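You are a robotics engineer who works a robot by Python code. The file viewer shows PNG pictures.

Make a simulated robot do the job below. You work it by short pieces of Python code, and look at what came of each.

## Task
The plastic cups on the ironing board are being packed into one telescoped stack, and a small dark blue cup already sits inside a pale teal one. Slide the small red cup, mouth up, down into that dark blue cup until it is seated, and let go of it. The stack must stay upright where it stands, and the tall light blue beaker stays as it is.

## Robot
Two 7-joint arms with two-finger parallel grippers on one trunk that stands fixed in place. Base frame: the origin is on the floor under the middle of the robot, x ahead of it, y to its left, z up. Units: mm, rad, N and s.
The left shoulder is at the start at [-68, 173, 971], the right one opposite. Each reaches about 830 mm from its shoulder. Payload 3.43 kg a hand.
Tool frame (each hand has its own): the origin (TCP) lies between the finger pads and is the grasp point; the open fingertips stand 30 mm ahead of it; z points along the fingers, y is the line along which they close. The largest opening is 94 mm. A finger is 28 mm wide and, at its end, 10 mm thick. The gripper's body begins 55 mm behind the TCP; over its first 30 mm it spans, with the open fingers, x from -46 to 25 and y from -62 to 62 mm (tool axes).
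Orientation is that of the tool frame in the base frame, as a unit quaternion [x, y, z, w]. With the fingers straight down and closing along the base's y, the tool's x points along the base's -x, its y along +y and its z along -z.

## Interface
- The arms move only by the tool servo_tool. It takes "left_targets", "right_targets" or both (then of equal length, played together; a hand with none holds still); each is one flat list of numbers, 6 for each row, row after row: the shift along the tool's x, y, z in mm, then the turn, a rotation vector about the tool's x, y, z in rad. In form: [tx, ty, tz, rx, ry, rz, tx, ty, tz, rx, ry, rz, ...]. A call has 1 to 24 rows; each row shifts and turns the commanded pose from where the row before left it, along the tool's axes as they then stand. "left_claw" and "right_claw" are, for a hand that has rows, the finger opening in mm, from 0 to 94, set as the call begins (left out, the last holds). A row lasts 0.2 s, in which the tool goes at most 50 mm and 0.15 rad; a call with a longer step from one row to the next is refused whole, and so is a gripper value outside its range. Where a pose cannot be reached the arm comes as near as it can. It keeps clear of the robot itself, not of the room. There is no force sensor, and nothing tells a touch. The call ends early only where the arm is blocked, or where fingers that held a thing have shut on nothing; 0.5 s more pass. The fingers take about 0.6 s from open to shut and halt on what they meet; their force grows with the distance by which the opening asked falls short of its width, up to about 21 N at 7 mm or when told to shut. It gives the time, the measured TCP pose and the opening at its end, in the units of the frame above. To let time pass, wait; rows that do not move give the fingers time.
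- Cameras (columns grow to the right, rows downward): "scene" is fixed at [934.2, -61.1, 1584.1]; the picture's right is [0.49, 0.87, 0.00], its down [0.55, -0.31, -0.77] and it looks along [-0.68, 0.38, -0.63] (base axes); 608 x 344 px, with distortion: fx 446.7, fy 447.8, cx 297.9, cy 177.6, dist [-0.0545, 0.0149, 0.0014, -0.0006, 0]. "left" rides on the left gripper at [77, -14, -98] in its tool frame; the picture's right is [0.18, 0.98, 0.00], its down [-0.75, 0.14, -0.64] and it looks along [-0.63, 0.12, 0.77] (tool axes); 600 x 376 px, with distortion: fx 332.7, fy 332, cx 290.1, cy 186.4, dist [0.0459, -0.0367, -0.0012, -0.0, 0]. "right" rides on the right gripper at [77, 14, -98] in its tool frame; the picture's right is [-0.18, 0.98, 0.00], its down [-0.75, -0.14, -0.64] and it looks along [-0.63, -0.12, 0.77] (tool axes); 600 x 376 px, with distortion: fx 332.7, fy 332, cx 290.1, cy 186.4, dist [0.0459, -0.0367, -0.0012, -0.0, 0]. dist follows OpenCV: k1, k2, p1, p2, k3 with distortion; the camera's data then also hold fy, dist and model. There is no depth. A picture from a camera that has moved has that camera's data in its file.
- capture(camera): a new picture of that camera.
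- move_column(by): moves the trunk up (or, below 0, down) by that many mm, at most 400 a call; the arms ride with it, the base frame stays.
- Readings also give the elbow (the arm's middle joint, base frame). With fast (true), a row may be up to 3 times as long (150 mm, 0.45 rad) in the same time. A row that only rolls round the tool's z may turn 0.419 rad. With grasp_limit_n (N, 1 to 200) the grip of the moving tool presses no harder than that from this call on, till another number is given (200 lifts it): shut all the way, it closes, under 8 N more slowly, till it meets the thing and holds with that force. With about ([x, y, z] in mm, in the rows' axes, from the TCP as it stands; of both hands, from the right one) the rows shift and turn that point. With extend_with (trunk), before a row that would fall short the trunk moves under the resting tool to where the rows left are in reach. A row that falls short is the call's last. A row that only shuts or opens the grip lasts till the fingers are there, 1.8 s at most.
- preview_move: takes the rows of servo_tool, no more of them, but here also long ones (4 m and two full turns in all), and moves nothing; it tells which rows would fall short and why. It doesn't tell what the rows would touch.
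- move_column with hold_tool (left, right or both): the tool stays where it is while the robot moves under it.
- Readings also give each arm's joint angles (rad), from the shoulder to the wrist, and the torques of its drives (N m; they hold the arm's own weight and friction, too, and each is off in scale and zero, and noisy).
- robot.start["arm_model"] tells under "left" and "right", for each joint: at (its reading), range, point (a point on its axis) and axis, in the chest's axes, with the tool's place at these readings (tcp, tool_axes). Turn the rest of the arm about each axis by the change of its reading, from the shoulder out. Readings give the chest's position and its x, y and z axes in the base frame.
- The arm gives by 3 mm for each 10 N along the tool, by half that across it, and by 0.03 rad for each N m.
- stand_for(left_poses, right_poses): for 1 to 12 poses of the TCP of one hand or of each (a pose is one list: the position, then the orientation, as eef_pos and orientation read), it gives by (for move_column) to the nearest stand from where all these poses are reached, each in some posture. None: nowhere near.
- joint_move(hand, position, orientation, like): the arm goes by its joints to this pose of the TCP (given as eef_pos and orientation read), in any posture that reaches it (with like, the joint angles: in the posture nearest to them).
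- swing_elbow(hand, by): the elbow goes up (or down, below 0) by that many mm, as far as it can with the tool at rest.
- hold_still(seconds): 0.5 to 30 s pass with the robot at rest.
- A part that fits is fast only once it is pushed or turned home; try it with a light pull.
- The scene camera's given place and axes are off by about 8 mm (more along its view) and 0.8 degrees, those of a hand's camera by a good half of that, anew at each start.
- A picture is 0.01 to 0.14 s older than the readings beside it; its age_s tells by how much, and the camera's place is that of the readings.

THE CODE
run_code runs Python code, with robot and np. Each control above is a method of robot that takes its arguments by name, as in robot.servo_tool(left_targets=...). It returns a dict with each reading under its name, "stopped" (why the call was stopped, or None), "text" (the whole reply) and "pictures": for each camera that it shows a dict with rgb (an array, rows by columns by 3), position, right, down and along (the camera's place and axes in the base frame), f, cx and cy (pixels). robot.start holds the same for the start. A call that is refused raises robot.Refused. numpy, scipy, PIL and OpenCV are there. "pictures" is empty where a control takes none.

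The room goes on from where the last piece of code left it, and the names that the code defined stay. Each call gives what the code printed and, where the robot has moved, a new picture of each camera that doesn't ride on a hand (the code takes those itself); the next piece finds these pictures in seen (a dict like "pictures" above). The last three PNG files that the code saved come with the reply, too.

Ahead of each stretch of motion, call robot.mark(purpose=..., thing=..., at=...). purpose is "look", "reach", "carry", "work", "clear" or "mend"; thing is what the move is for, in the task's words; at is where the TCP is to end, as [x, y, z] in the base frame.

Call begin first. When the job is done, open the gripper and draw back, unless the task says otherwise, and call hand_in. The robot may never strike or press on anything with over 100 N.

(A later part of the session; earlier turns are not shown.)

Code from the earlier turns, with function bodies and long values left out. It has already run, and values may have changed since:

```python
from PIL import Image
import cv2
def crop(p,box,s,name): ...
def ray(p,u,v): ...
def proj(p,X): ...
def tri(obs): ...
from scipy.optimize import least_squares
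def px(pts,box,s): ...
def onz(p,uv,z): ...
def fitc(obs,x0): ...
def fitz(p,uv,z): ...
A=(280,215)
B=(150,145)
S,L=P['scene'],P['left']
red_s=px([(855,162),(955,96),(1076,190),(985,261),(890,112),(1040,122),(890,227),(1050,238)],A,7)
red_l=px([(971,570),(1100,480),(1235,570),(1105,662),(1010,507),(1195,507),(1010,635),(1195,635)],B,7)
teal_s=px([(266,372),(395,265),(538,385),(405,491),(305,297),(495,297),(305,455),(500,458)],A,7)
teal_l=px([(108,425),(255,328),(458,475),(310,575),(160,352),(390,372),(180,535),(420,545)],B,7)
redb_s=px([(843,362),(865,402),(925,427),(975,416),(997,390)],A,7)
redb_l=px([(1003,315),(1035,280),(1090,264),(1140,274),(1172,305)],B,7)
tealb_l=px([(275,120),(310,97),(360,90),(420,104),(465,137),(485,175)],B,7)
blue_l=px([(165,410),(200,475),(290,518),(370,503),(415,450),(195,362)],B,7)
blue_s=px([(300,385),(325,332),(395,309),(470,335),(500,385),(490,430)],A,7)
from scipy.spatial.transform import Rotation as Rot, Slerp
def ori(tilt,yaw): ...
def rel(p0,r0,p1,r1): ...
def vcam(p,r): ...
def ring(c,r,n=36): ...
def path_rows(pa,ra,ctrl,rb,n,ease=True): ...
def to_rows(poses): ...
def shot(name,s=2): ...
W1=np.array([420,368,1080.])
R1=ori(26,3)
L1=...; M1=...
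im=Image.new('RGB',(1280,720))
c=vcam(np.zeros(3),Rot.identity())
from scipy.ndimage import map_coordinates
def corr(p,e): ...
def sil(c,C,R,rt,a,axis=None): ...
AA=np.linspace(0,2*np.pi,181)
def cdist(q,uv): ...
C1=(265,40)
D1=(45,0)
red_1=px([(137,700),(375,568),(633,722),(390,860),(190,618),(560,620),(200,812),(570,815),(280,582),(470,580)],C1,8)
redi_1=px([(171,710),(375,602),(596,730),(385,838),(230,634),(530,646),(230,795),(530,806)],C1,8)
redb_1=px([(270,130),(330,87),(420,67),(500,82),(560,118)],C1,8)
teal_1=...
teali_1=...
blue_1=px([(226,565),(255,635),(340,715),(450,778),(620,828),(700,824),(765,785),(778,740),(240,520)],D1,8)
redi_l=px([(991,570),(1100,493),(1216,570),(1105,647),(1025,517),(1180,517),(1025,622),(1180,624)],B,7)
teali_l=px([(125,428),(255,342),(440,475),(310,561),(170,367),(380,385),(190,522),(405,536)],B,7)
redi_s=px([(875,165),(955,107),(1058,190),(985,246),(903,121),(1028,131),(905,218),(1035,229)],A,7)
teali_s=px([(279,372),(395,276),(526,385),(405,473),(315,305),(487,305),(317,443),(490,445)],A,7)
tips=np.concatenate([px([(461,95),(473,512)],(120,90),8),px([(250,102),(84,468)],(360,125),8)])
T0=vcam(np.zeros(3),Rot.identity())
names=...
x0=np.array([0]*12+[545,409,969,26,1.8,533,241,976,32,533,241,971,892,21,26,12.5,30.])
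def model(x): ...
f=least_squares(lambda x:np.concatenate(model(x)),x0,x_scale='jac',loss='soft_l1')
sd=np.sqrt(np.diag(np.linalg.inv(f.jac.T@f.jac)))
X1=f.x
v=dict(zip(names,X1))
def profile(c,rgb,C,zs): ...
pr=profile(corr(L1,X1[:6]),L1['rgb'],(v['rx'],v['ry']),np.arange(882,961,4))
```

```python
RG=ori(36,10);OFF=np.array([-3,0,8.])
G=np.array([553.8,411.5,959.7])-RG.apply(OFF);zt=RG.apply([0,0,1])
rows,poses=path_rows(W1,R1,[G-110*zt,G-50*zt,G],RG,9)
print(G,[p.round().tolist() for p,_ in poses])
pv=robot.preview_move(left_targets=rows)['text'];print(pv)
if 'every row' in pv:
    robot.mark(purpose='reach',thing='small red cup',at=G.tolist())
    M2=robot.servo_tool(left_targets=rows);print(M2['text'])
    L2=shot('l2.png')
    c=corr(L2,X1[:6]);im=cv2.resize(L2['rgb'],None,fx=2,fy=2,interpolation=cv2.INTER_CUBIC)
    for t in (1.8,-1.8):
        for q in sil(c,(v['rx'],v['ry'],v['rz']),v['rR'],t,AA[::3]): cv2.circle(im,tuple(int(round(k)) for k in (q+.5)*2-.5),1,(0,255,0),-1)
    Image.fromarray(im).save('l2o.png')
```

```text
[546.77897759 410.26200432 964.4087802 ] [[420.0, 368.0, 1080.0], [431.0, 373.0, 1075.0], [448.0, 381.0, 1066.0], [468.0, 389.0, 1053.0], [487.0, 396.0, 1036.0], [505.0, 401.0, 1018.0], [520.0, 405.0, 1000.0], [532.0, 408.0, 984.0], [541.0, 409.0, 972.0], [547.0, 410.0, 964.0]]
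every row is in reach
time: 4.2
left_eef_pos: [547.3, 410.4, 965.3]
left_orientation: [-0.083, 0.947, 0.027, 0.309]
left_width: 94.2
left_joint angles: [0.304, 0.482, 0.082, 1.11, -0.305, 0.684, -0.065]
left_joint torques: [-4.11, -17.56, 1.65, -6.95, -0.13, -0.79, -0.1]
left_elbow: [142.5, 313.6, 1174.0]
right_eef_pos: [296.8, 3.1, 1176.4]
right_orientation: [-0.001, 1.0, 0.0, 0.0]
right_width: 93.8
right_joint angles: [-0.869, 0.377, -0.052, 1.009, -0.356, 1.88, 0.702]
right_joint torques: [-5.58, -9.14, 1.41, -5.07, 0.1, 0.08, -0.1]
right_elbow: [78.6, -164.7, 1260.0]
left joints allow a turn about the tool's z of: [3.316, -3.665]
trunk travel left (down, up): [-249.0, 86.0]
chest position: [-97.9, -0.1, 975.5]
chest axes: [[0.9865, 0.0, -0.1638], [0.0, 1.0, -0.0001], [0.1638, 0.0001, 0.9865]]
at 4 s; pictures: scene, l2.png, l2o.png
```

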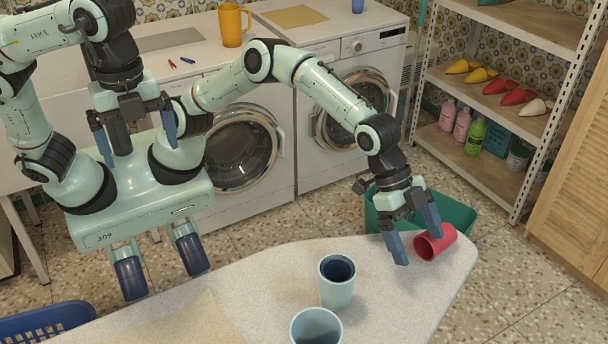

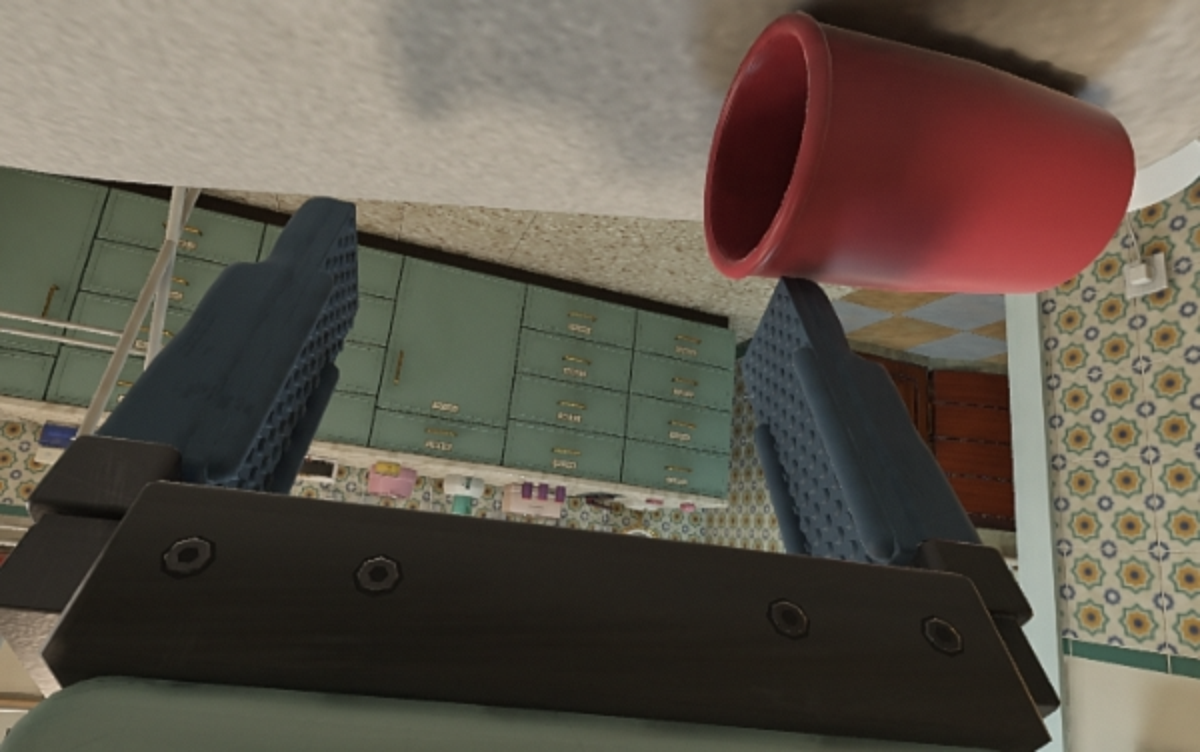

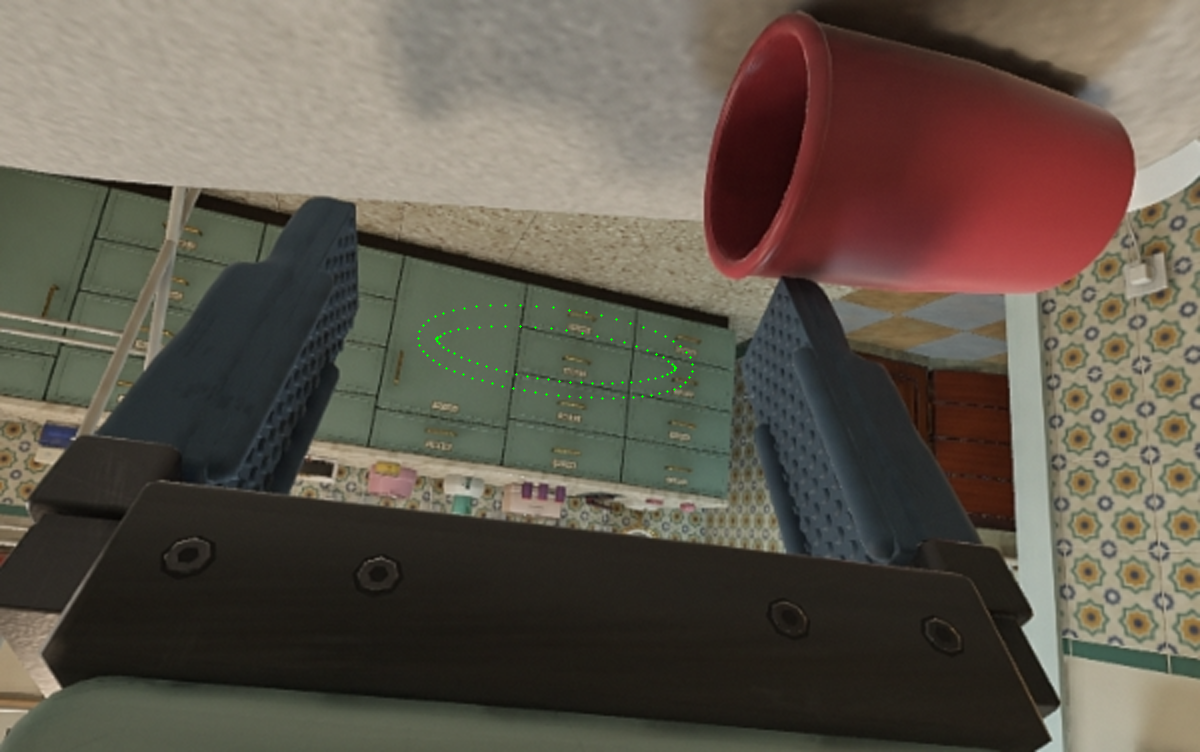

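```python
import time
S2=seen['scene']
time.sleep(1.0)
L2b=shot('l2b.png');S2b=robot.capture(camera='scene')['pictures']['scene']
def redmask(rgb):
    g=rgb.astype(float);return (g[...,0]>1.7*g[...,1])&(g[...,0]>1.5*g[...,2])&(g[...,0]>25)
for p in (L2,L2b):
    m=redmask(p['rgb']);m[160:]=0;print(m.sum(),np.argwhere(m).mean(0))
crop(S2b,(370,200,490,290),10,'a.png')
crop(L2b,(340,0,580,160),5,'b.png')
```

```text
21270 [ 84.30282087 452.10771039]
21278 [ 84.045399   452.66585205]
at 5 s; pictures: l2b.png, a.png, b.png
```

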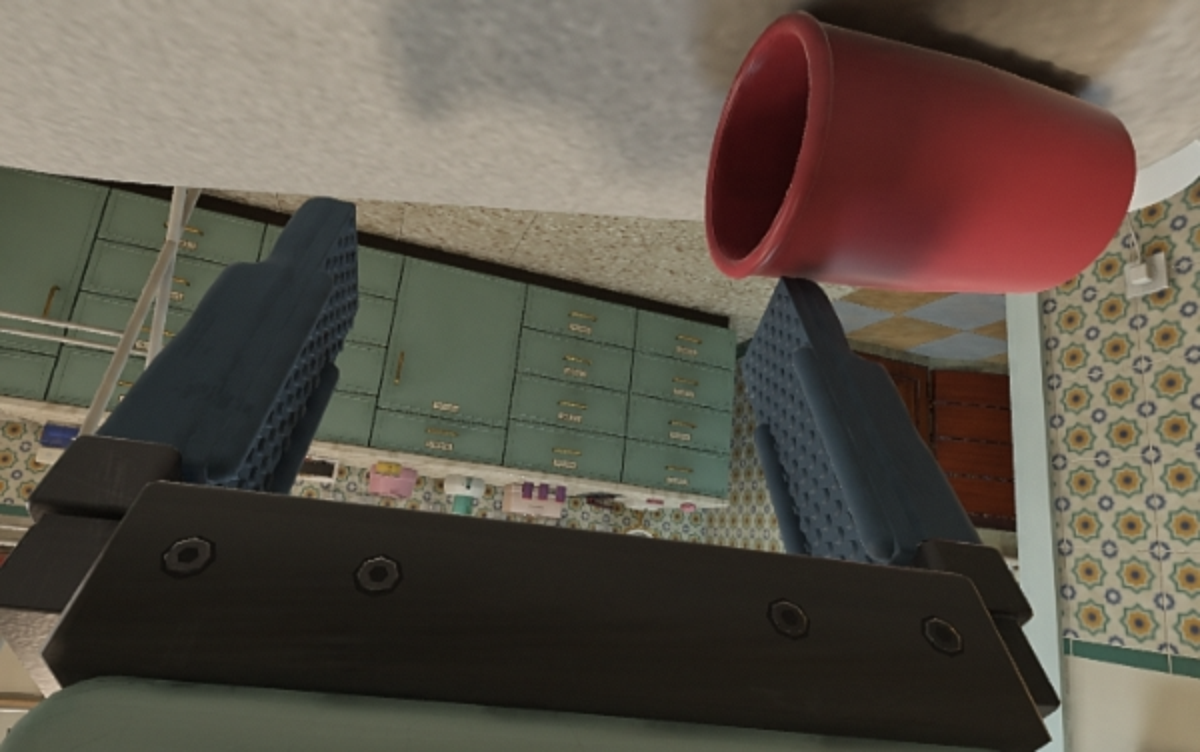

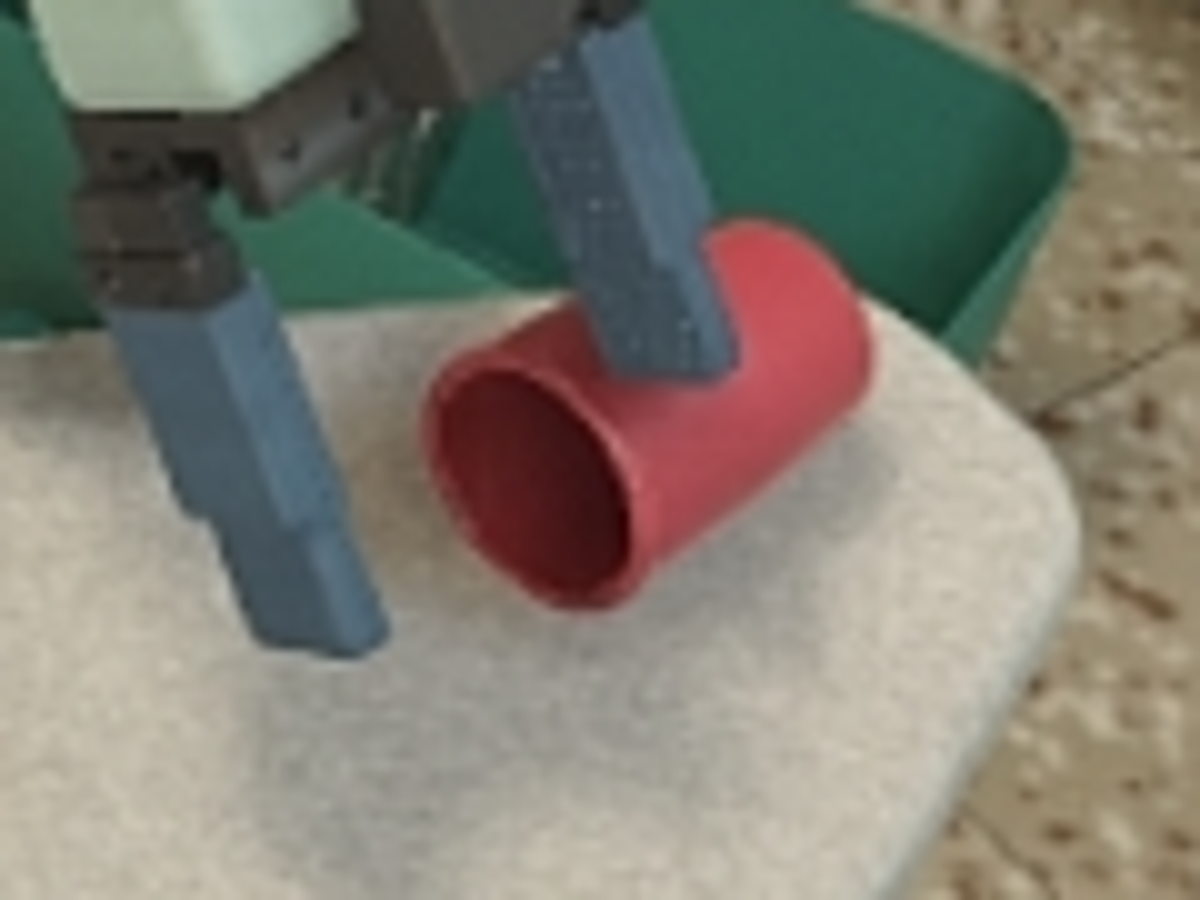

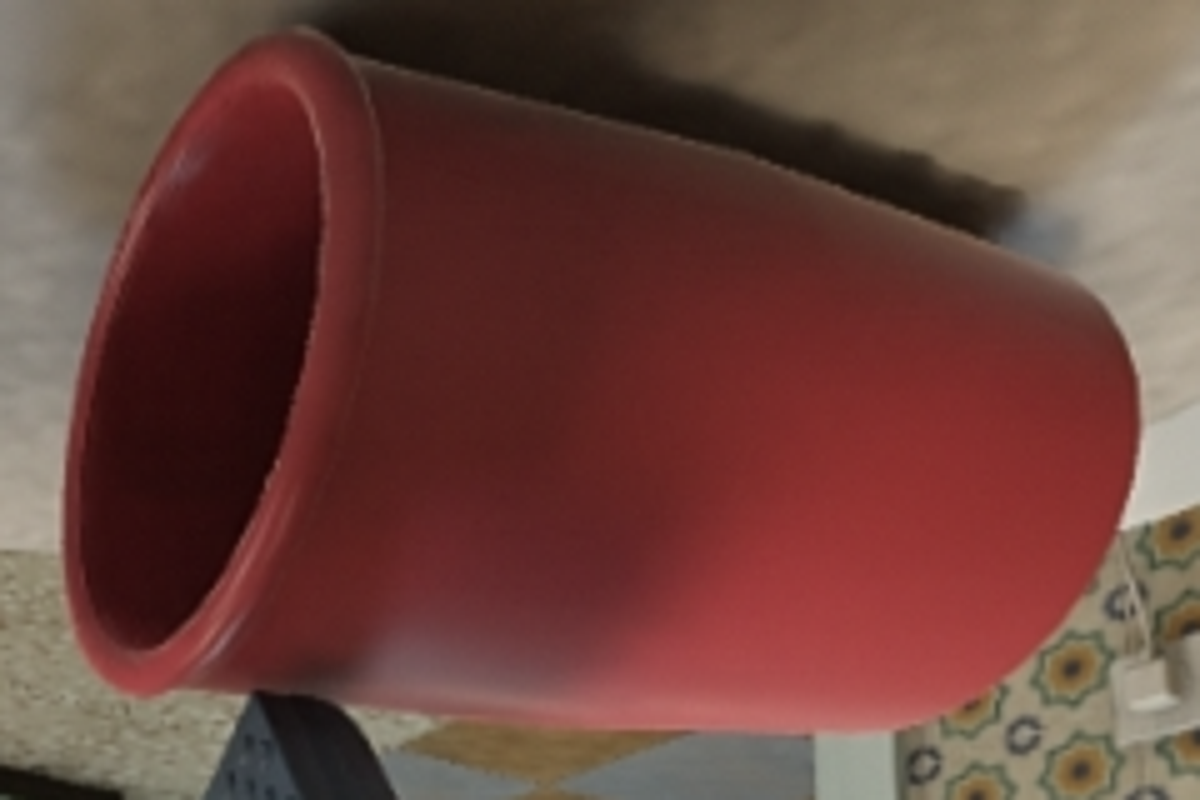

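```python
E=(340,0);F=(370,200)
ro_2=px([(300,27),(230,57),(160,146),(100,280),(68,430),(62,530),(80,645),(135,697),(370,100),(381,200),(363,350),(315,490),(255,600)],E,5)
ri_2=px([(275,80),(315,135),(323,230),(300,380),(255,510),(200,608),(145,650),(100,618),(81,530),(90,390),(125,255)],E,5)
rb_2=px([(1110,320),(1136,380),(1139,450),(1120,530),(1085,595),(1030,660),(970,703)],E,5)
ro_s2=px([(422,425),(440,372),(445,500),(500,570),(580,613),(630,598)],F,10)
ri_s2=px([(438,425),(490,370),(560,402),(612,470),(630,540),(585,592),(510,555),(460,490)],F,10)
rb_s2=px([(770,219),(820,247),(860,297),(875,355)],F,10)
def axrot(az,el): return Rot.from_euler('z',az)*Rot.from_euler('y',np.pi/2-el)
def model2(x):
    out=model(x[:len(names)]);w=dict(zip(names,x));y=x[len(names):]
    l2,sc=corr(L2b,x[:6]),corr(S,x[6:12]);Q=axrot(y[3],y[4]);H=w['rz']-w['zb'];Bc=y[:3]-H*Q.apply([0,0,1])
    for c,C,R,t,uv in [(l2,y[:3],w['rR'],w['rt'],ro_2),(l2,y[:3],w['rR'],-w['rt'],ri_2),(l2,Bc,w['rb'],0,rb_2),(sc,y[:3],w['rR'],w['rt'],ro_s2),(sc,y[:3],w['rR'],-w['rt'],ri_s2),(sc,Bc,w['rb'],0,rb_s2)]:
        out.append(cdist(sil(c,C,R,t,AA,Q),uv)/0.6)
    return out
f=least_squares(lambda x:np.concatenate(model2(x)),np.r_[X1,555,445,909,-np.pi/2,0.03],x_scale='jac',loss='soft_l1')
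sd=np.sqrt(np.diag(np.linalg.inv(f.jac.T@f.jac)))
for n,a,b in zip(names+['mx','my','mz','az','el'],f.x,sd):print(n,round(a,4),round(b,4))
for o in model2(f.x)[-8:]:print(o.round(1))
X2=f.x;w=dict(zip(names,X2))
edge=px([(0,342),(300,313),(560,290),(870,297),(980,370),(1050,450),(1080,530),(1040,640),(960,760),(870,895)],F,10)
print(onz(corr(S,X2[6:12]),edge,w['zb']).round())
```

```text
ex 1.7518 0.346
ey -3.2624 1.3392
ez -7.4142 1.0734
er1 -0.0035 0.0029
er2 0.0001 0.0016
er3 -0.0001 0.0022
sx 2.1982 3.7525
sy 2.2991 5.0229
sz -0.827 5.1031
sr1 -0.0094 0.006
sr2 0.0048 0.0049
sr3 0.0109 0.0061
rx 554.5665 1.4556
ry 411.9568 0.4591
rz 959.0384 1.2302
rR 26.611 0.1539
rt 1.7898 0.0522
tx 540.6891 1.5141
ty 239.8586 0.6681
tz 969.0831 1.3849
tR 32.5174 0.1988
bx 540.3719 1.581
by 239.9673 0.6972
bz 963.5232 1.402
zb 880.3272 1.4721
rb 22.2424 0.3987
tb 27.2209 0.7405
hw 13.5414 0.2129
tipz 28.5614 1.4621
mx 542.9948 1.2272
my 449.1715 0.581
mz 904.7559 1.3652
az -1.4635 0.0045
el 0.0491 0.0047
[-0.1 -0.3  0.5  0.4 -0.4  0.1  0.1 -0.6]
[ 0.5 -0.9 -2.1 -0.6  0.  -0.   0.3  0.3 -0.1 -0.9  0.4  1.  -1.4]
[-0.6  1.2  1.2  0.6  1.8  2.3  1.1 -2.4 -1.8 -1.4 -1.4 -0.   0.7]
[ 1.   1.8  0.9  0.5  0.4 -0.3  0.2 -1.2 -2.7 -4.5 -5.9]
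[-0.4 -0.   0.2 -0.1  0.3  0.2  0.4]
[-0.7 -0.1 -0.   0.3 -0.6 -0.7]
[-1.   0.9  1.2  1.   0.5 -0.1  0.3 -0. ]
[-0.7 -0.1  0.1  0.5]
[[442. 394. 880.]
 [467. 455. 880.]
 [490. 508. 880.]
 [526. 566. 880.]
 [554. 570. 880.]
 [578. 566. 880.]
 [596. 555. 880.]
 [613. 526. 880.]
 [626. 490. 880.]
 [640. 452. 880.]]
at 5 s; pictures: none, as the robot has not moved
```

```python
Mo=np.array([543.0,449.2,907.0]);ax=axrot(X2[-2],X2[-1]).apply([0,0,1]);ZB=879.5
def grasp(phi,psi,Mo,ax,d=14,brim=3):
    b=-ax;dn=np.array([0,0,-1.]);dn-=b*(dn@b);dn/=np.linalg.norm(dn);side=np.cross(dn,b)
    if side[0]<0: side=-side
    ph,ps=np.radians([phi,psi]);n=np.cos(ps)*dn+np.sin(ps)*side
    z=np.cos(ph)*b+np.sin(ph)*n;x=np.sin(ph)*b-np.cos(ph)*n
    R=Rot.from_matrix(np.stack([x,np.cross(z,x),z],1))
    nk=14*np.cos(ph)+30*np.sin(ph)
    return Mo-(nk-d)*n-brim*b,R,n
def fing(wd):
    return np.array([[x,s*(wd/2+t),z] for x in(-14,14) for s in(1,-1) for t,z in((0,30),(7,30),(10,24),(19,5),(0,-50),(22,-50))],float)
for phi in (35,40,45,50):
    for psi in (0,6,9,12,15,18):
        p,R,n=grasp(phi,psi,Mo,ax)
        up=G+[0,-10,45];pre=p-50*n
        rows=rel(G,RG,up,RG)+rel(up,RG,pre,R)+rel(pre,R,p,R)
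        t=robot.preview_move(left_targets=[float(x) for x in rows])['text']
        wr=p-R.apply([0,0,205])
        print(phi,psi,p.round(),'wrist',wr.round(),round(np.linalg.norm(wr-[-68,173,971])),'clear',round((p+R.apply(fing(74)))[:,2].min()-ZB,1),t[:190])
```

```text
35 0 [543. 447. 922.] wrist [ 561.  286. 1047.] 643 clear 12.9 left hand would fall short: row 2, 3 (row 2: the arm is stretched; short by 45.0 mm and 1.553 rad; the last pose is in reach with the trunk moved by 50.0 mm; with extend_with the robot looks
35 6 [542. 447. 922.] wrist [ 547.  284. 1047.] 629 clear 8.3 left hand would fall short: row 2, 3 (row 2: the arm is stretched; short by 42.0 mm and 1.414 rad; the last pose is in reach with the trunk moved by 50.0 mm; with extend_with the robot looks
35 9 [541. 447. 922.] wrist [ 540.  284. 1046.] 623 clear 6.1 left hand would fall short: row 2, 3 (row 2: the arm is stretched; short by 40.0 mm and 1.292 rad; another posture of the arm reaches the last pose; with extend_with the robot looks for a pl
35 12 [540. 447. 921.] wrist [ 533.  283. 1045.] 616 clear 4.0 left hand would fall short: row 2 (row 2: the arm is stretched; short by 36.0 mm and 1.134 rad; another posture of the arm reaches the last pose; with extend_with the robot looks for a place
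35 15 [539. 447. 921.] wrist [ 527.  282. 1043.] 609 clear 2.0 every row is in reach
35 18 [539. 446. 921.] wrist [ 520.  281. 1041.] 602 clear -0.0 every row is in reach
40 0 [543. 447. 923.] wrist [ 559.  297. 1062.] 646 clear 13.0 left hand would fall short: row 2, 3 (row 2: the arm is stretched; short by 44.0 mm and 1.501 rad; the last pose is in reach with the trunk moved by 50.0 mm; with extend_with the robot looks
40 6 [542. 447. 923.] wrist [ 544.  296. 1062.] 631 clear 8.5 left hand would fall short: row 2, 3 (row 2: the arm is stretched; short by 41.0 mm and 1.326 rad; the last pose is in reach with the trunk moved by 50.0 mm; with extend_with the robot looks
40 9 [541. 447. 923.] wrist [ 536.  295. 1061.] 623 clear 6.3 left hand would fall short: row 2, 3 (row 2: the arm is stretched; short by 39.0 mm and 1.222 rad; another posture of the arm reaches the last pose; with extend_with the robot looks for a pl
40 12 [540. 447. 923.] wrist [ 529.  294. 1059.] 615 clear 4.1 left hand would fall short: row 2 (row 2: the arm is stretched; short by 34.0 mm and 1.065 rad; another posture of the arm reaches the last pose; with extend_with the robot looks for a place
40 15 [539. 447. 923.] wrist [ 521.  293. 1057.] 608 clear 2.1 every row is in reach
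40 18 [538. 446. 922.] wrist [ 514.  292. 1055.] 600 clear 0.1 every row is in reach
45 0 [543. 447. 924.] wrist [ 558.  310. 1076.] 649 clear 13.1 left hand would fall short: row 2, 3 (row 2: the arm is stretched; short by 44.0 mm and 1.449 rad; the last pose is in reach with the trunk moved by 50.0 mm; with extend_with the robot looks
45 6 [541. 447. 924.] wrist [ 541.  308. 1075.] 633 clear 8.6 left hand would fall short: row 2, 3 (row 2: the arm is stretched; short by 39.0 mm and 1.257 rad; the last pose is in reach with the trunk moved by 50.0 mm; with extend_with the robot looks
45 9 [541. 447. 924.] wrist [ 533.  307. 1074.] 624 clear 6.4 left hand would fall short: row 2, 3 (row 2: the arm is stretched; short by 37.0 mm and 1.169 rad; another posture of the arm reaches the last pose; with extend_with the robot looks for a pl
45 12 [540. 447. 924.] wrist [ 524.  306. 1073.] 616 clear 4.3 left hand would fall short: row 2 (row 2: the arm is stretched; short by 32.0 mm and 0.977 rad; another posture of the arm reaches the last pose; with extend_with the robot looks for a place
45 15 [539. 447. 924.] wrist [ 516.  305. 1071.] 607 clear 2.2 every row is in reach
45 18 [538. 446. 923.] wrist [ 508.  304. 1068.] 599 clear 0.2 every row is in reach
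50 0 [543. 447. 925.] wrist [ 556.  324. 1088.] 653 clear 13.2 left hand would fall short: row 2, 3 (row 2: the arm is stretched; short by 43.0 mm and 1.414 rad; no clear posture reaches the last pose from here; it does with the tool turned by [0.401, -
50 6 [541. 447. 925.] wrist [ 538.  322. 1087.] 635 clear 8.7 left hand would fall short: row 2, 3 (row 2: the arm is stretched; short by 38.0 mm and 1.187 rad; the last pose is in reach with the trunk moved by 50.0 mm; with extend_with the robot looks
50 9 [540. 447. 925.] wrist [ 529.  321. 1086.] 626 clear 6.5 left hand would fall short: row 2, 3 (row 2: the arm is stretched; short by 33.0 mm and 1.03 rad; the last pose is in reach with the trunk moved by 50.0 mm; with extend_with the robot looks 
50 12 [540. 447. 925.] wrist [ 520.  320. 1085.] 617 clear 4.4 left hand would fall short: row 2 (row 2: the arm is stretched; short by 28.0 mm and 0.838 rad; another posture of the arm reaches the last pose; with extend_with the robot looks for a place
50 15 [539. 447. 924.] wrist [ 511.  319. 1082.] 608 clear 2.3 every row is in reach
50 18 [538. 446. 924.] wrist [ 503.  318. 1080.] 599 clear 0.3 every row is in reach
at 5 s; pictures: scene
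```

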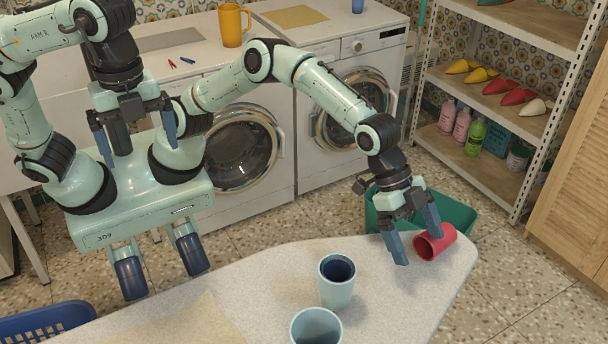

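```python
def pose(p,R): return [*map(float,p),*map(float,R.as_quat())]
for phi in (40,45):
  for psi in (-12,-8,-4,0,4,8,12,16,20,25,30):
    p,R,n=grasp(phi,psi,Mo,ax)
    t=robot.preview_move(left_targets=[float(x) for x in rel(G,RG,p,R)])['text']
    print(phi,psi,robot.stand_for(left_poses=[pose(p,R),pose(p-45*n,R)])['text'],t[60:230])
print(robot.start['arm_model'].keys())
```

```text
40 -12 by: None ed; short by 41.0 mm and 1.606 rad; no clear posture reaches the last pose from here; it does with the tool turned by [-0.052, -0.367, -0.384] rad about the base axes; wi
40 -8 by: None ed; short by 39.0 mm and 1.518 rad; no clear posture reaches the last pose from here; it does with the tool turned by [0.349, -0.209, -0.314] rad about the base axes; wit
40 -4 by: None ed; short by 37.0 mm and 1.431 rad; no clear posture reaches the last pose from here; it does with the tool turned by [0.384, -0.209, -0.297] rad about the base axes; wit
40 0 by: None ed; short by 36.0 mm and 1.344 rad; the last pose is in reach with the trunk moved by 50.0 mm; with extend_with the robot looks for a place from which the rows are in rea
40 4 by: None ed; short by 32.0 mm and 1.187 rad; the last pose is in reach with the trunk moved by 50.0 mm; with extend_with the robot looks for a place from which the rows are in rea
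40 8 by: None ed; short by 28.0 mm and 1.012 rad; another posture of the arm reaches the last pose; with extend_with the robot looks for a place from which the rows are in reach)
40 12 by: None ed; short by 17.0 mm and 0.611 rad; another posture of the arm reaches the last pose; with extend_with the robot looks for a place from which the rows are in reach)
40 16 by: None 
40 20 by: None 
40 25 by: 0.0 
40 30 by: 0.0 
45 -12 by: None ed; short by 40.0 mm and 1.553 rad; no clear posture reaches the last pose from here; with extend_with the robot looks for a place from which the rows are in reach)
45 -8 by: None ed; short by 38.0 mm and 1.431 rad; no clear posture reaches the last pose from here; it does with the tool turned by [-0.017, -0.384, -0.349] rad about the base axes; wi
45 -4 by: None ed; short by 36.0 mm and 1.379 rad; no clear posture reaches the last pose from here; it does with the tool turned by [0.384, -0.244, -0.279] rad about the base axes; wit
45 0 by: None ed; short by 34.0 mm and 1.257 rad; the last pose is in reach with the trunk moved by 50.0 mm; with extend_with the robot looks for a place from which the rows are in rea
45 4 by: None ed; short by 31.0 mm and 1.134 rad; the last pose is in reach with the trunk moved by 50.0 mm; with extend_with the robot looks for a place from which the rows are in rea
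45 8 by: None ed; short by 27.0 mm and 0.942 rad; the last pose is in reach with the trunk moved by 50.0 mm; with extend_with the robot looks for a place from which the rows are in rea
45 12 by: None 
45 16 by: None 
45 20 by: None 
45 25 by: 0.0 
45 30 by: 0.0 
dict_keys(['left', 'right'])
at 5 s; pictures: scene
```

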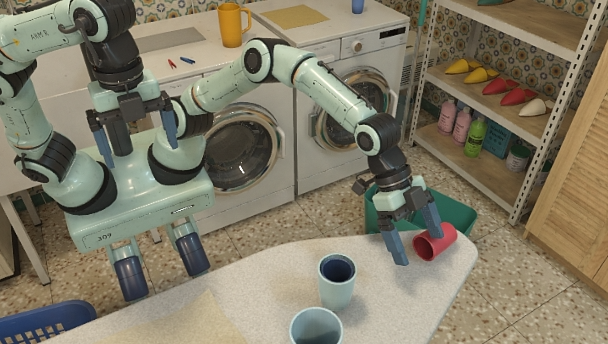

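```python
robot.mark(purpose='mend',thing='small red cup',at=(G+[0,0,55]).tolist())
M3=robot.move_column(by=55);print(M3['text'])
L3=shot('l3.png')
```

```text
time: 6.1
left_eef_pos: [545.9, 410.4, 1020.9]
left_orientation: [-0.083, 0.947, 0.028, 0.309]
left_width: 94.2
left_joint angles: [0.253, 0.442, -0.044, 1.262, -0.229, 0.604, -0.108]
left_joint torques: [-4.69, -16.46, 1.58, -6.86, 0.07, -0.66, -0.1]
left_elbow: [148.2, 309.0, 1251.2]
right_eef_pos: [295.4, 2.8, 1230.2]
right_orientation: [-0.001, 1.0, 0.0, 0.0]
right_width: 93.8
right_joint angles: [-0.803, 0.33, 0.037, 1.148, -0.344, 1.833, 0.757]
right_joint torques: [-5.07, -8.16, 1.22, -5.64, -0.02, 0.13, -0.15]
right_elbow: [85.4, -177.4, 1325.4]
trunk travel left (down, up): [-304.0, 31.0]
chest position: [-75.9, -0.6, 1034.5]
chest axes: [[0.9932, 0.0, -0.1167], [0.0, 1.0, -0.0001], [0.1167, 0.0001, 0.9932]]
at 6 s; pictures: scene, l3.png
```

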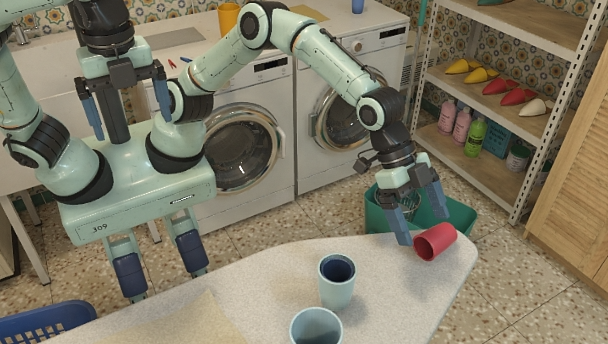

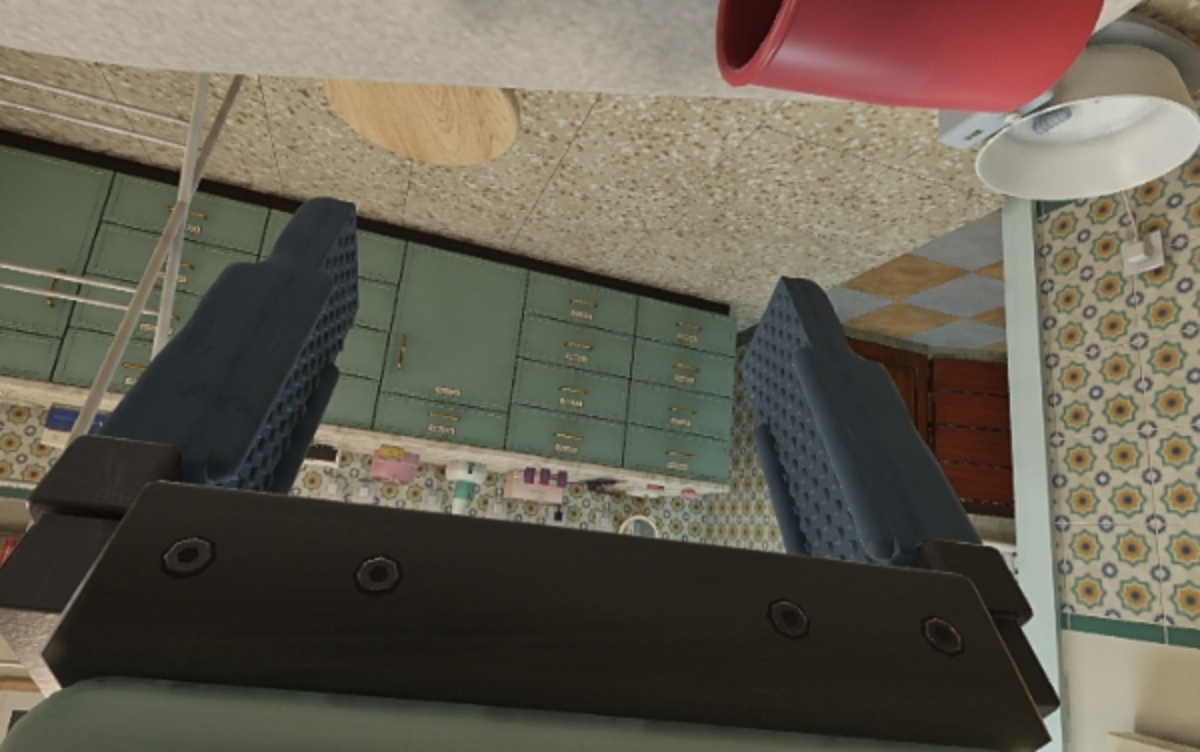

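```python
S3=seen['scene']
PROF=np.array([[0,22.1],[33,26.0],[77,27.5]])
def overlay(p,e,Mo,ax,box,s,name,extra=()):
    c=corr(p,e);im=np.array(crop(p,box,s,name));Q=Rot.align_vectors([ax],[[0,0,1]])[0]
    cur=[sil(c,Mo,26.6,1.8,AA[::4],Q),sil(c,Mo,26.6,-1.8,AA[::4],Q),sil(c,Mo-78.7*ax,22.2,0,AA[::4],Q)]+[sil(c,C,R,t,AA[::4]) for C,R,t in extra]
    for q in np.concatenate(cur): cv2.circle(im,tuple(int(round(k)) for k in (q-box[:2]+.5)*s-.5),1,(0,255,0),-1)
    Image.fromarray(im).save(name)
overlay(S3,X2[6:12],X2[-5:-2],ax,(390,205,490,280),10,'a.png')
overlay(L3,X2[:6],X2[-5:-2],ax,(340,0,580,80),5,'b.png')
cur=np.array(M3['left_eef_pos']);sh=np.array(M3['chest position'])+np.array([30,173.4,0])@np.array(M3['chest axes'])
for psi in (4,6,8,10,12):
    p,R,n=grasp(43,psi,Mo,ax);pre=p-52*n
    rows,poses=path_rows(cur,RG,[pre+[0,0,35],pre],R,16)
    t=robot.preview_move(left_targets=rows+[float(x) for x in rel(pre,R,p,R)])['text']
    print(psi,pre.round(),round(np.linalg.norm(p-R.apply([0,0,205])-sh)),round((p+R.apply(fing(74)))[:,2].min()-ZB,1),t[:150])
print(np.linalg.norm(np.reshape(rows,(-1,6))[:,3:],axis=1).max(),[round((a+b.apply(fing(94)))[:,2].min()) for a,b in poses])
```

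```text
4 [538. 449. 976.] 609 10.0 every row is in reach
6 [536. 449. 975.] 604 8.5 every row is in reach
8 [533. 449. 975.] 598 7.1 every row is in reach
10 [531. 448. 975.] 593 5.6 every row is in reach
12 [529. 448. 974.] 588 4.2 every row is in reach
0.15878346110908653 [988, 986, 982, 977, 972, 967, 962, 958, 954, 948, 944, 940, 937, 935, 934, 933, 932]
at 6 s; pictures: scene, a.png, b.png
```

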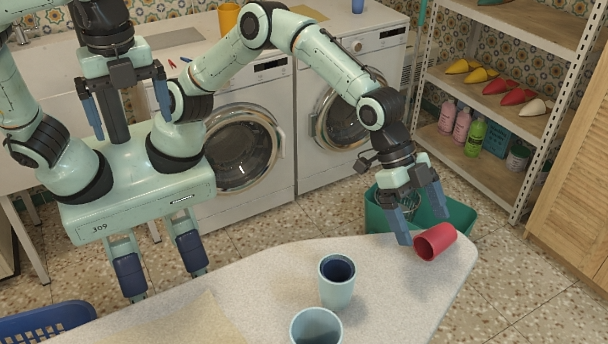

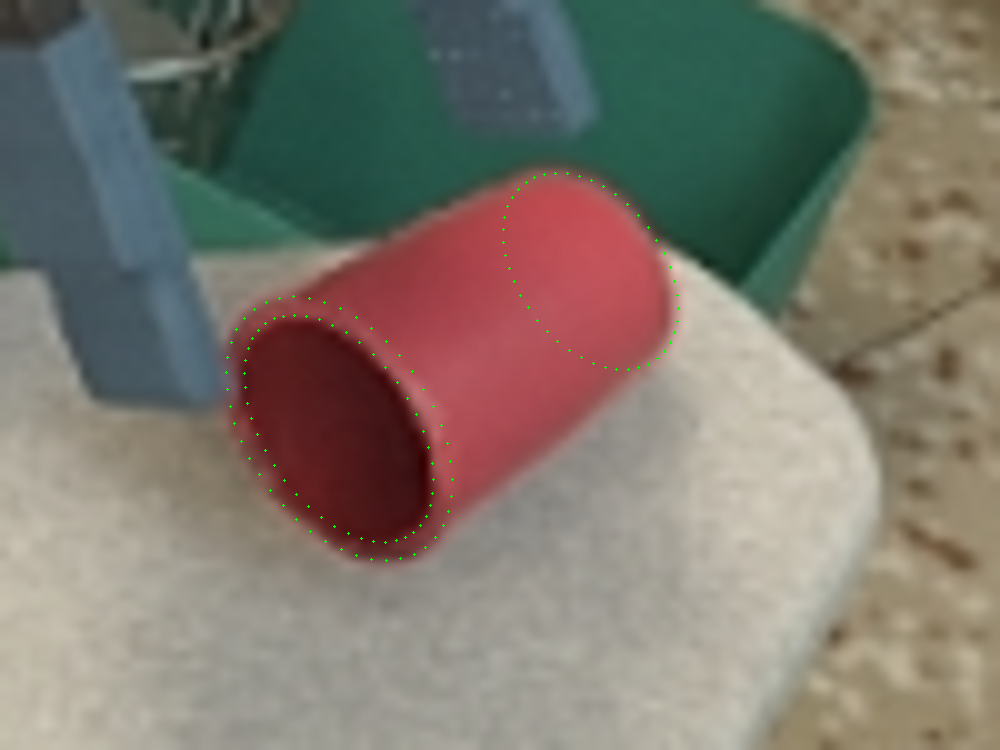

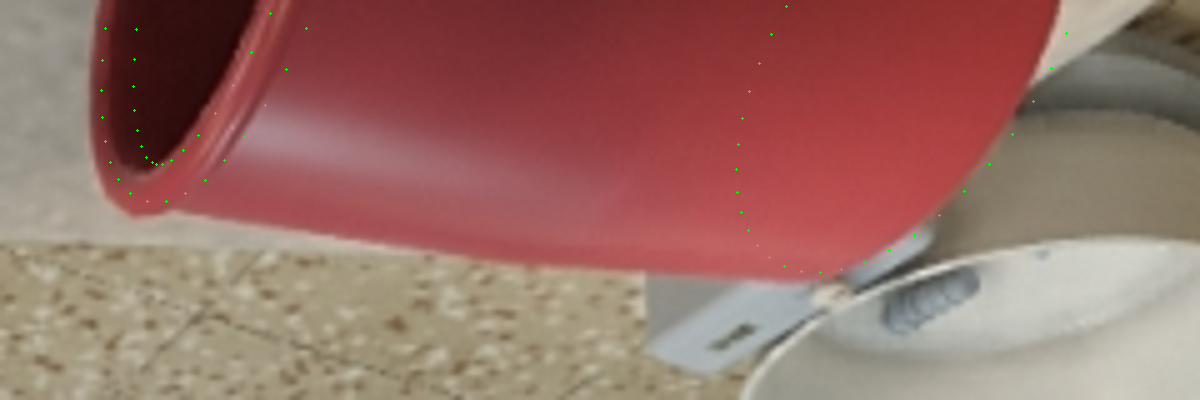

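```python
p,R4,n=grasp(43,7,Mo,ax);P4=p-62*n
rows,poses=path_rows(cur,RG,[P4+[0,0,35],P4],R4,18)
print(np.linalg.norm(np.reshape(rows,(-1,6))[:,3:],axis=1).max())
pv=robot.preview_move(left_targets=rows)['text'];print(pv)
if 'every row' in pv:
    robot.mark(purpose='mend',thing='small red cup',at=P4.tolist())
    M4=robot.servo_tool(left_targets=rows,left_claw=78);print(M4['text']);print(P4,R4.as_quat())
    L4=shot('l4.png')
    overlay(L4,X2[:6],Mo,ax,(150,0,450,250),4,'b.png')
```

```text
0.14475616669267255
every row is in reach
time: 10.1
left_eef_pos: [534.9, 448.2, 984.3]
left_orientation: [0.6, 0.705, 0.291, -0.242]
left_width: 77.8
left_joint angles: [0.026, 0.862, -0.236, 0.775, -0.948, 1.283, -1.36]
left_joint torques: [-5.06, -18.29, -0.83, -7.0, -0.99, 0.12, -0.09]
left_elbow: [239.2, 249.7, 1166.7]
right_eef_pos: [296.8, 2.9, 1230.1]
right_orientation: [-0.001, 1.0, 0.0, 0.0]
right_width: 93.8
right_joint angles: [-0.803, 0.332, 0.037, 1.147, -0.344, 1.833, 0.757]
right_joint torques: [-4.88, -8.78, 1.48, -5.2, 0.11, 0.09, -0.13]
right_elbow: [86.3, -178.0, 1325.9]
left joints allow a turn about the tool's z of: [1.571, -4.538]
trunk travel left (down, up): [-304.0, 31.0]
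chest position: [-74.1, 0.5, 1033.1]
chest axes: [[0.993, 0.0, -0.118], [0.0, 1.0, 0.0001], [0.118, -0.0001, 0.993]]
[533.37465113 449.00386482 985.16541092] [ 0.59881798  0.7052714   0.29204213 -0.2423235 ]
at 10 s; pictures: scene, l4.png, b.png
```

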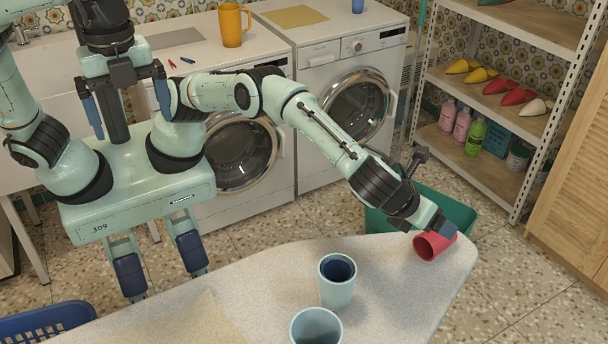

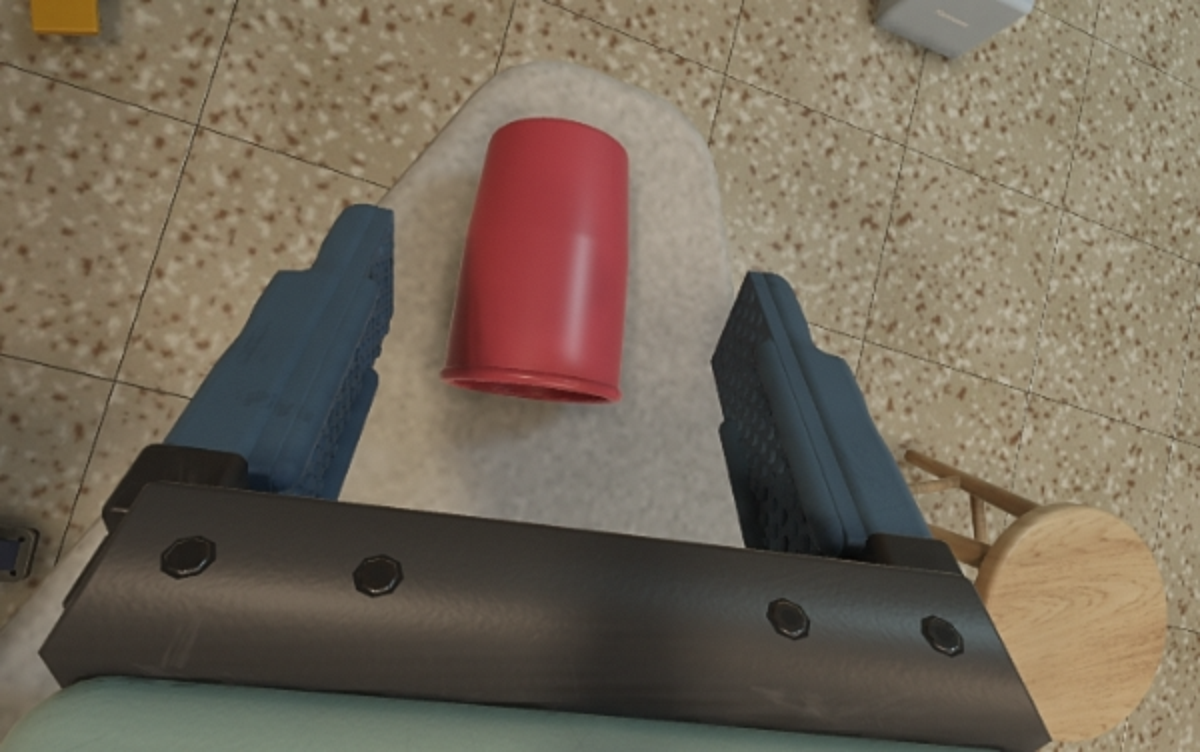

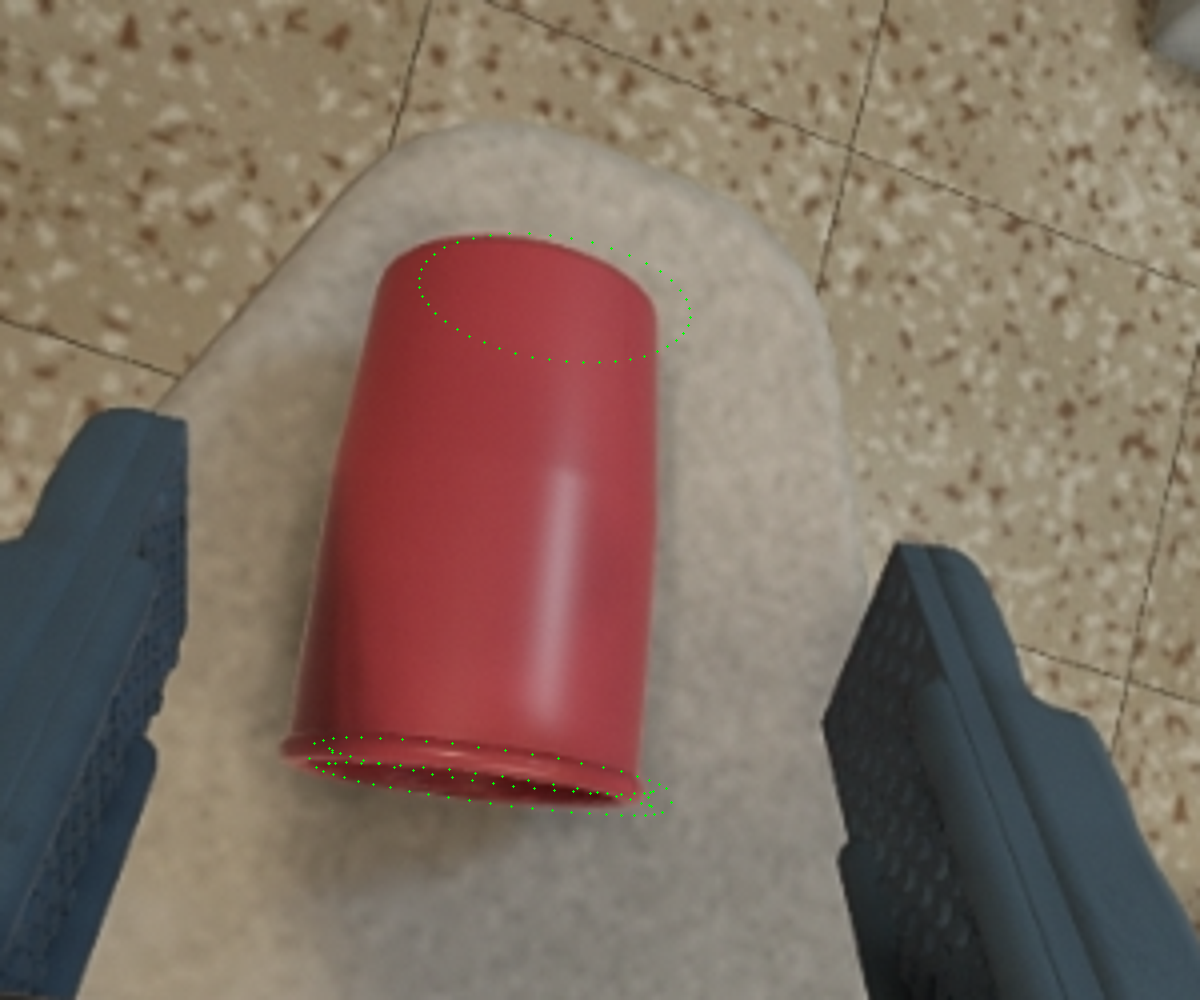

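```python
from scipy.spatial import ConvexHull
S4=seen['scene']
def cup_pts(c,Mo,ax):
    """points on the outline of the red cup and outward image normals"""
    Q=Rot.align_vectors([ax],[[0,0,1]])[0];H=78.7;Bc=Mo-H*ax
    cl=Q.inv().apply(c['position']-Bc);D=np.hypot(*cl[:2]);a0=np.arctan2(cl[1],cl[0]);X=[];N=[]
    for h in list(np.arange(3,31,2.5))+list(np.arange(36,73,2.5)):
        r=np.interp(h,*PROF.T);k=(np.interp(h+.1,*PROF.T)-r)/.1
        da=np.arccos(np.clip((r+k*(cl[2]-h))/D,-1,1))
        for sg in(1,-1):
            u=np.array([np.cos(a0+sg*da),np.sin(a0+sg*da),0]);X.append(r*u+[0,0,h]);N.append(u-[0,0,k])
    for h,R,t,up in((0,22.1,0,-1),(H,26.6,1.8,1)):
        far=(cl[2]-h)*up>0
        for a in a0+(np.pi if far else 0)+np.linspace(-1,1,15)*(1.2 if up<0 else 1.55):
            u=np.array([np.cos(a),np.sin(a),0]);x=R*u+[0,0,h];n=np.cross([-u[1],u[0],0],cl-x);n/=np.linalg.norm(n)
            if n@u<0:n=-n
            X.append(x+t*n);N.append(n)
    X=Bc+Q.apply(X);q=proj(c,X);m=proj(c,X+0.2*Q.apply(N))-q
    return q,m/np.linalg.norm(m,axis=1)[:,None]
def edges(rgb,q,m,W):
    g=rgb.astype(float);ts=np.arange(-W-2,W+2.01,0.1);off=[];ok=[]
    for a,n in zip(q,m):
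        s=a+ts[:,None]*n
        if s.min()<0 or s[:,0].max()>g.shape[1]-1 or s[:,1].max()>g.shape[0]-1: off.append(0);ok.append(False);continue
        c=np.stack([map_coordinates(g[...,k],[s[:,1],s[:,0]],order=1) for k in range(3)],1)
        rd=c[:,0]-1.15*c[:,1];ra=c[:,0]/(c[:,1]+3)
        good=ra[:10].mean()>1.6 and ra[-10:].mean()<1.45
        gr=-np.convolve(np.gradient(rd),np.ones(9)/9,'same');i=np.argmax(gr*(abs(ts)<=W));wt=np.clip(gr-.3*gr[i],0,None)*(abs(ts-ts[i])<2)
        off.append((wt*ts).sum()/(wt.sum()+1e-9));ok.append(good)
    return q+np.array(off)[:,None]*m,np.array(ok)
def fitcup(views,Mo,ax,Ws=(12,5,3),prior=None):
    for W in Ws:
        ob=[(c,*edges(c['rgb'],*cup_pts(c,Mo,ax),W if c['f']<400 else min(W,4))) for c in views]
        Q=Rot.align_vectors([ax],[[0,0,1]])[0]
        def un(x):
            a=Q.apply([x[3],x[4],1]);return Mo+x[:3],a/np.linalg.norm(a)
        def res(x):
            o=[]
            for c,e,ok in ob:
                q,m=cup_pts(c,*un(x));o.append(((e-q)*m).sum(1)[ok])
            if prior:o.append(prior(*un(x)))
            return np.concatenate(o+[x[:3]/100,x[3:]])
        f=least_squares(res,np.zeros(5),loss='soft_l1',f_scale=.5,x_scale=[1,1,1,.01,.01],diff_step=None);Mo,ax=un(f.x)
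    return Mo,ax,np.sqrt((f.fun**2).mean()),[int(o[2].sum()) for o in ob]
def show(t):print(t[0].round(1),t[1].round(3),round(t[2],2),t[3])
EL,ES=X2[:6],X2[6:12]
lie=lambda M,a:np.array([(M[2]-906)*3,(a[2]-0.05)*500])
for s in (S2b,S3,S4): show(fitcup([corr(s,ES)],Mo,ax,prior=lie))
for l in (L2b,L3,L4): show(fitcup([corr(l,EL)],Mo,ax))
show(fitcup([corr(L4,EL)],Mo,ax,prior=lie))
L4b=shot('l4.png');show(fitcup([corr(L4b,EL)],Mo,ax,prior=lie))
```

```text
[543.6 447.9 906. ] [ 0.118 -0.992  0.05 ] 0.11 [70]
[543.8 448.1 906. ] [ 0.122 -0.991  0.05 ] 0.13 [84]
[543.9 447.9 906. ] [ 0.115 -0.992  0.05 ] 1.02 [54]
[544.6 450.  903.9] [ 0.126 -0.991  0.038] 0.65 [65]
[544.8 448.5 905.1] [ 0.111 -0.993  0.046] 0.18 [43]
[539.3 448.7 903.1] [ 0.129 -0.991  0.026] 0.32 [84]
[539.2 448.9 903.9] [ 0.126 -0.991  0.05 ] 0.74 [84]
[539.2 448.9 904. ] [ 0.125 -0.991  0.05 ] 0.73 [84]
at 10 s; pictures: l4.png
```

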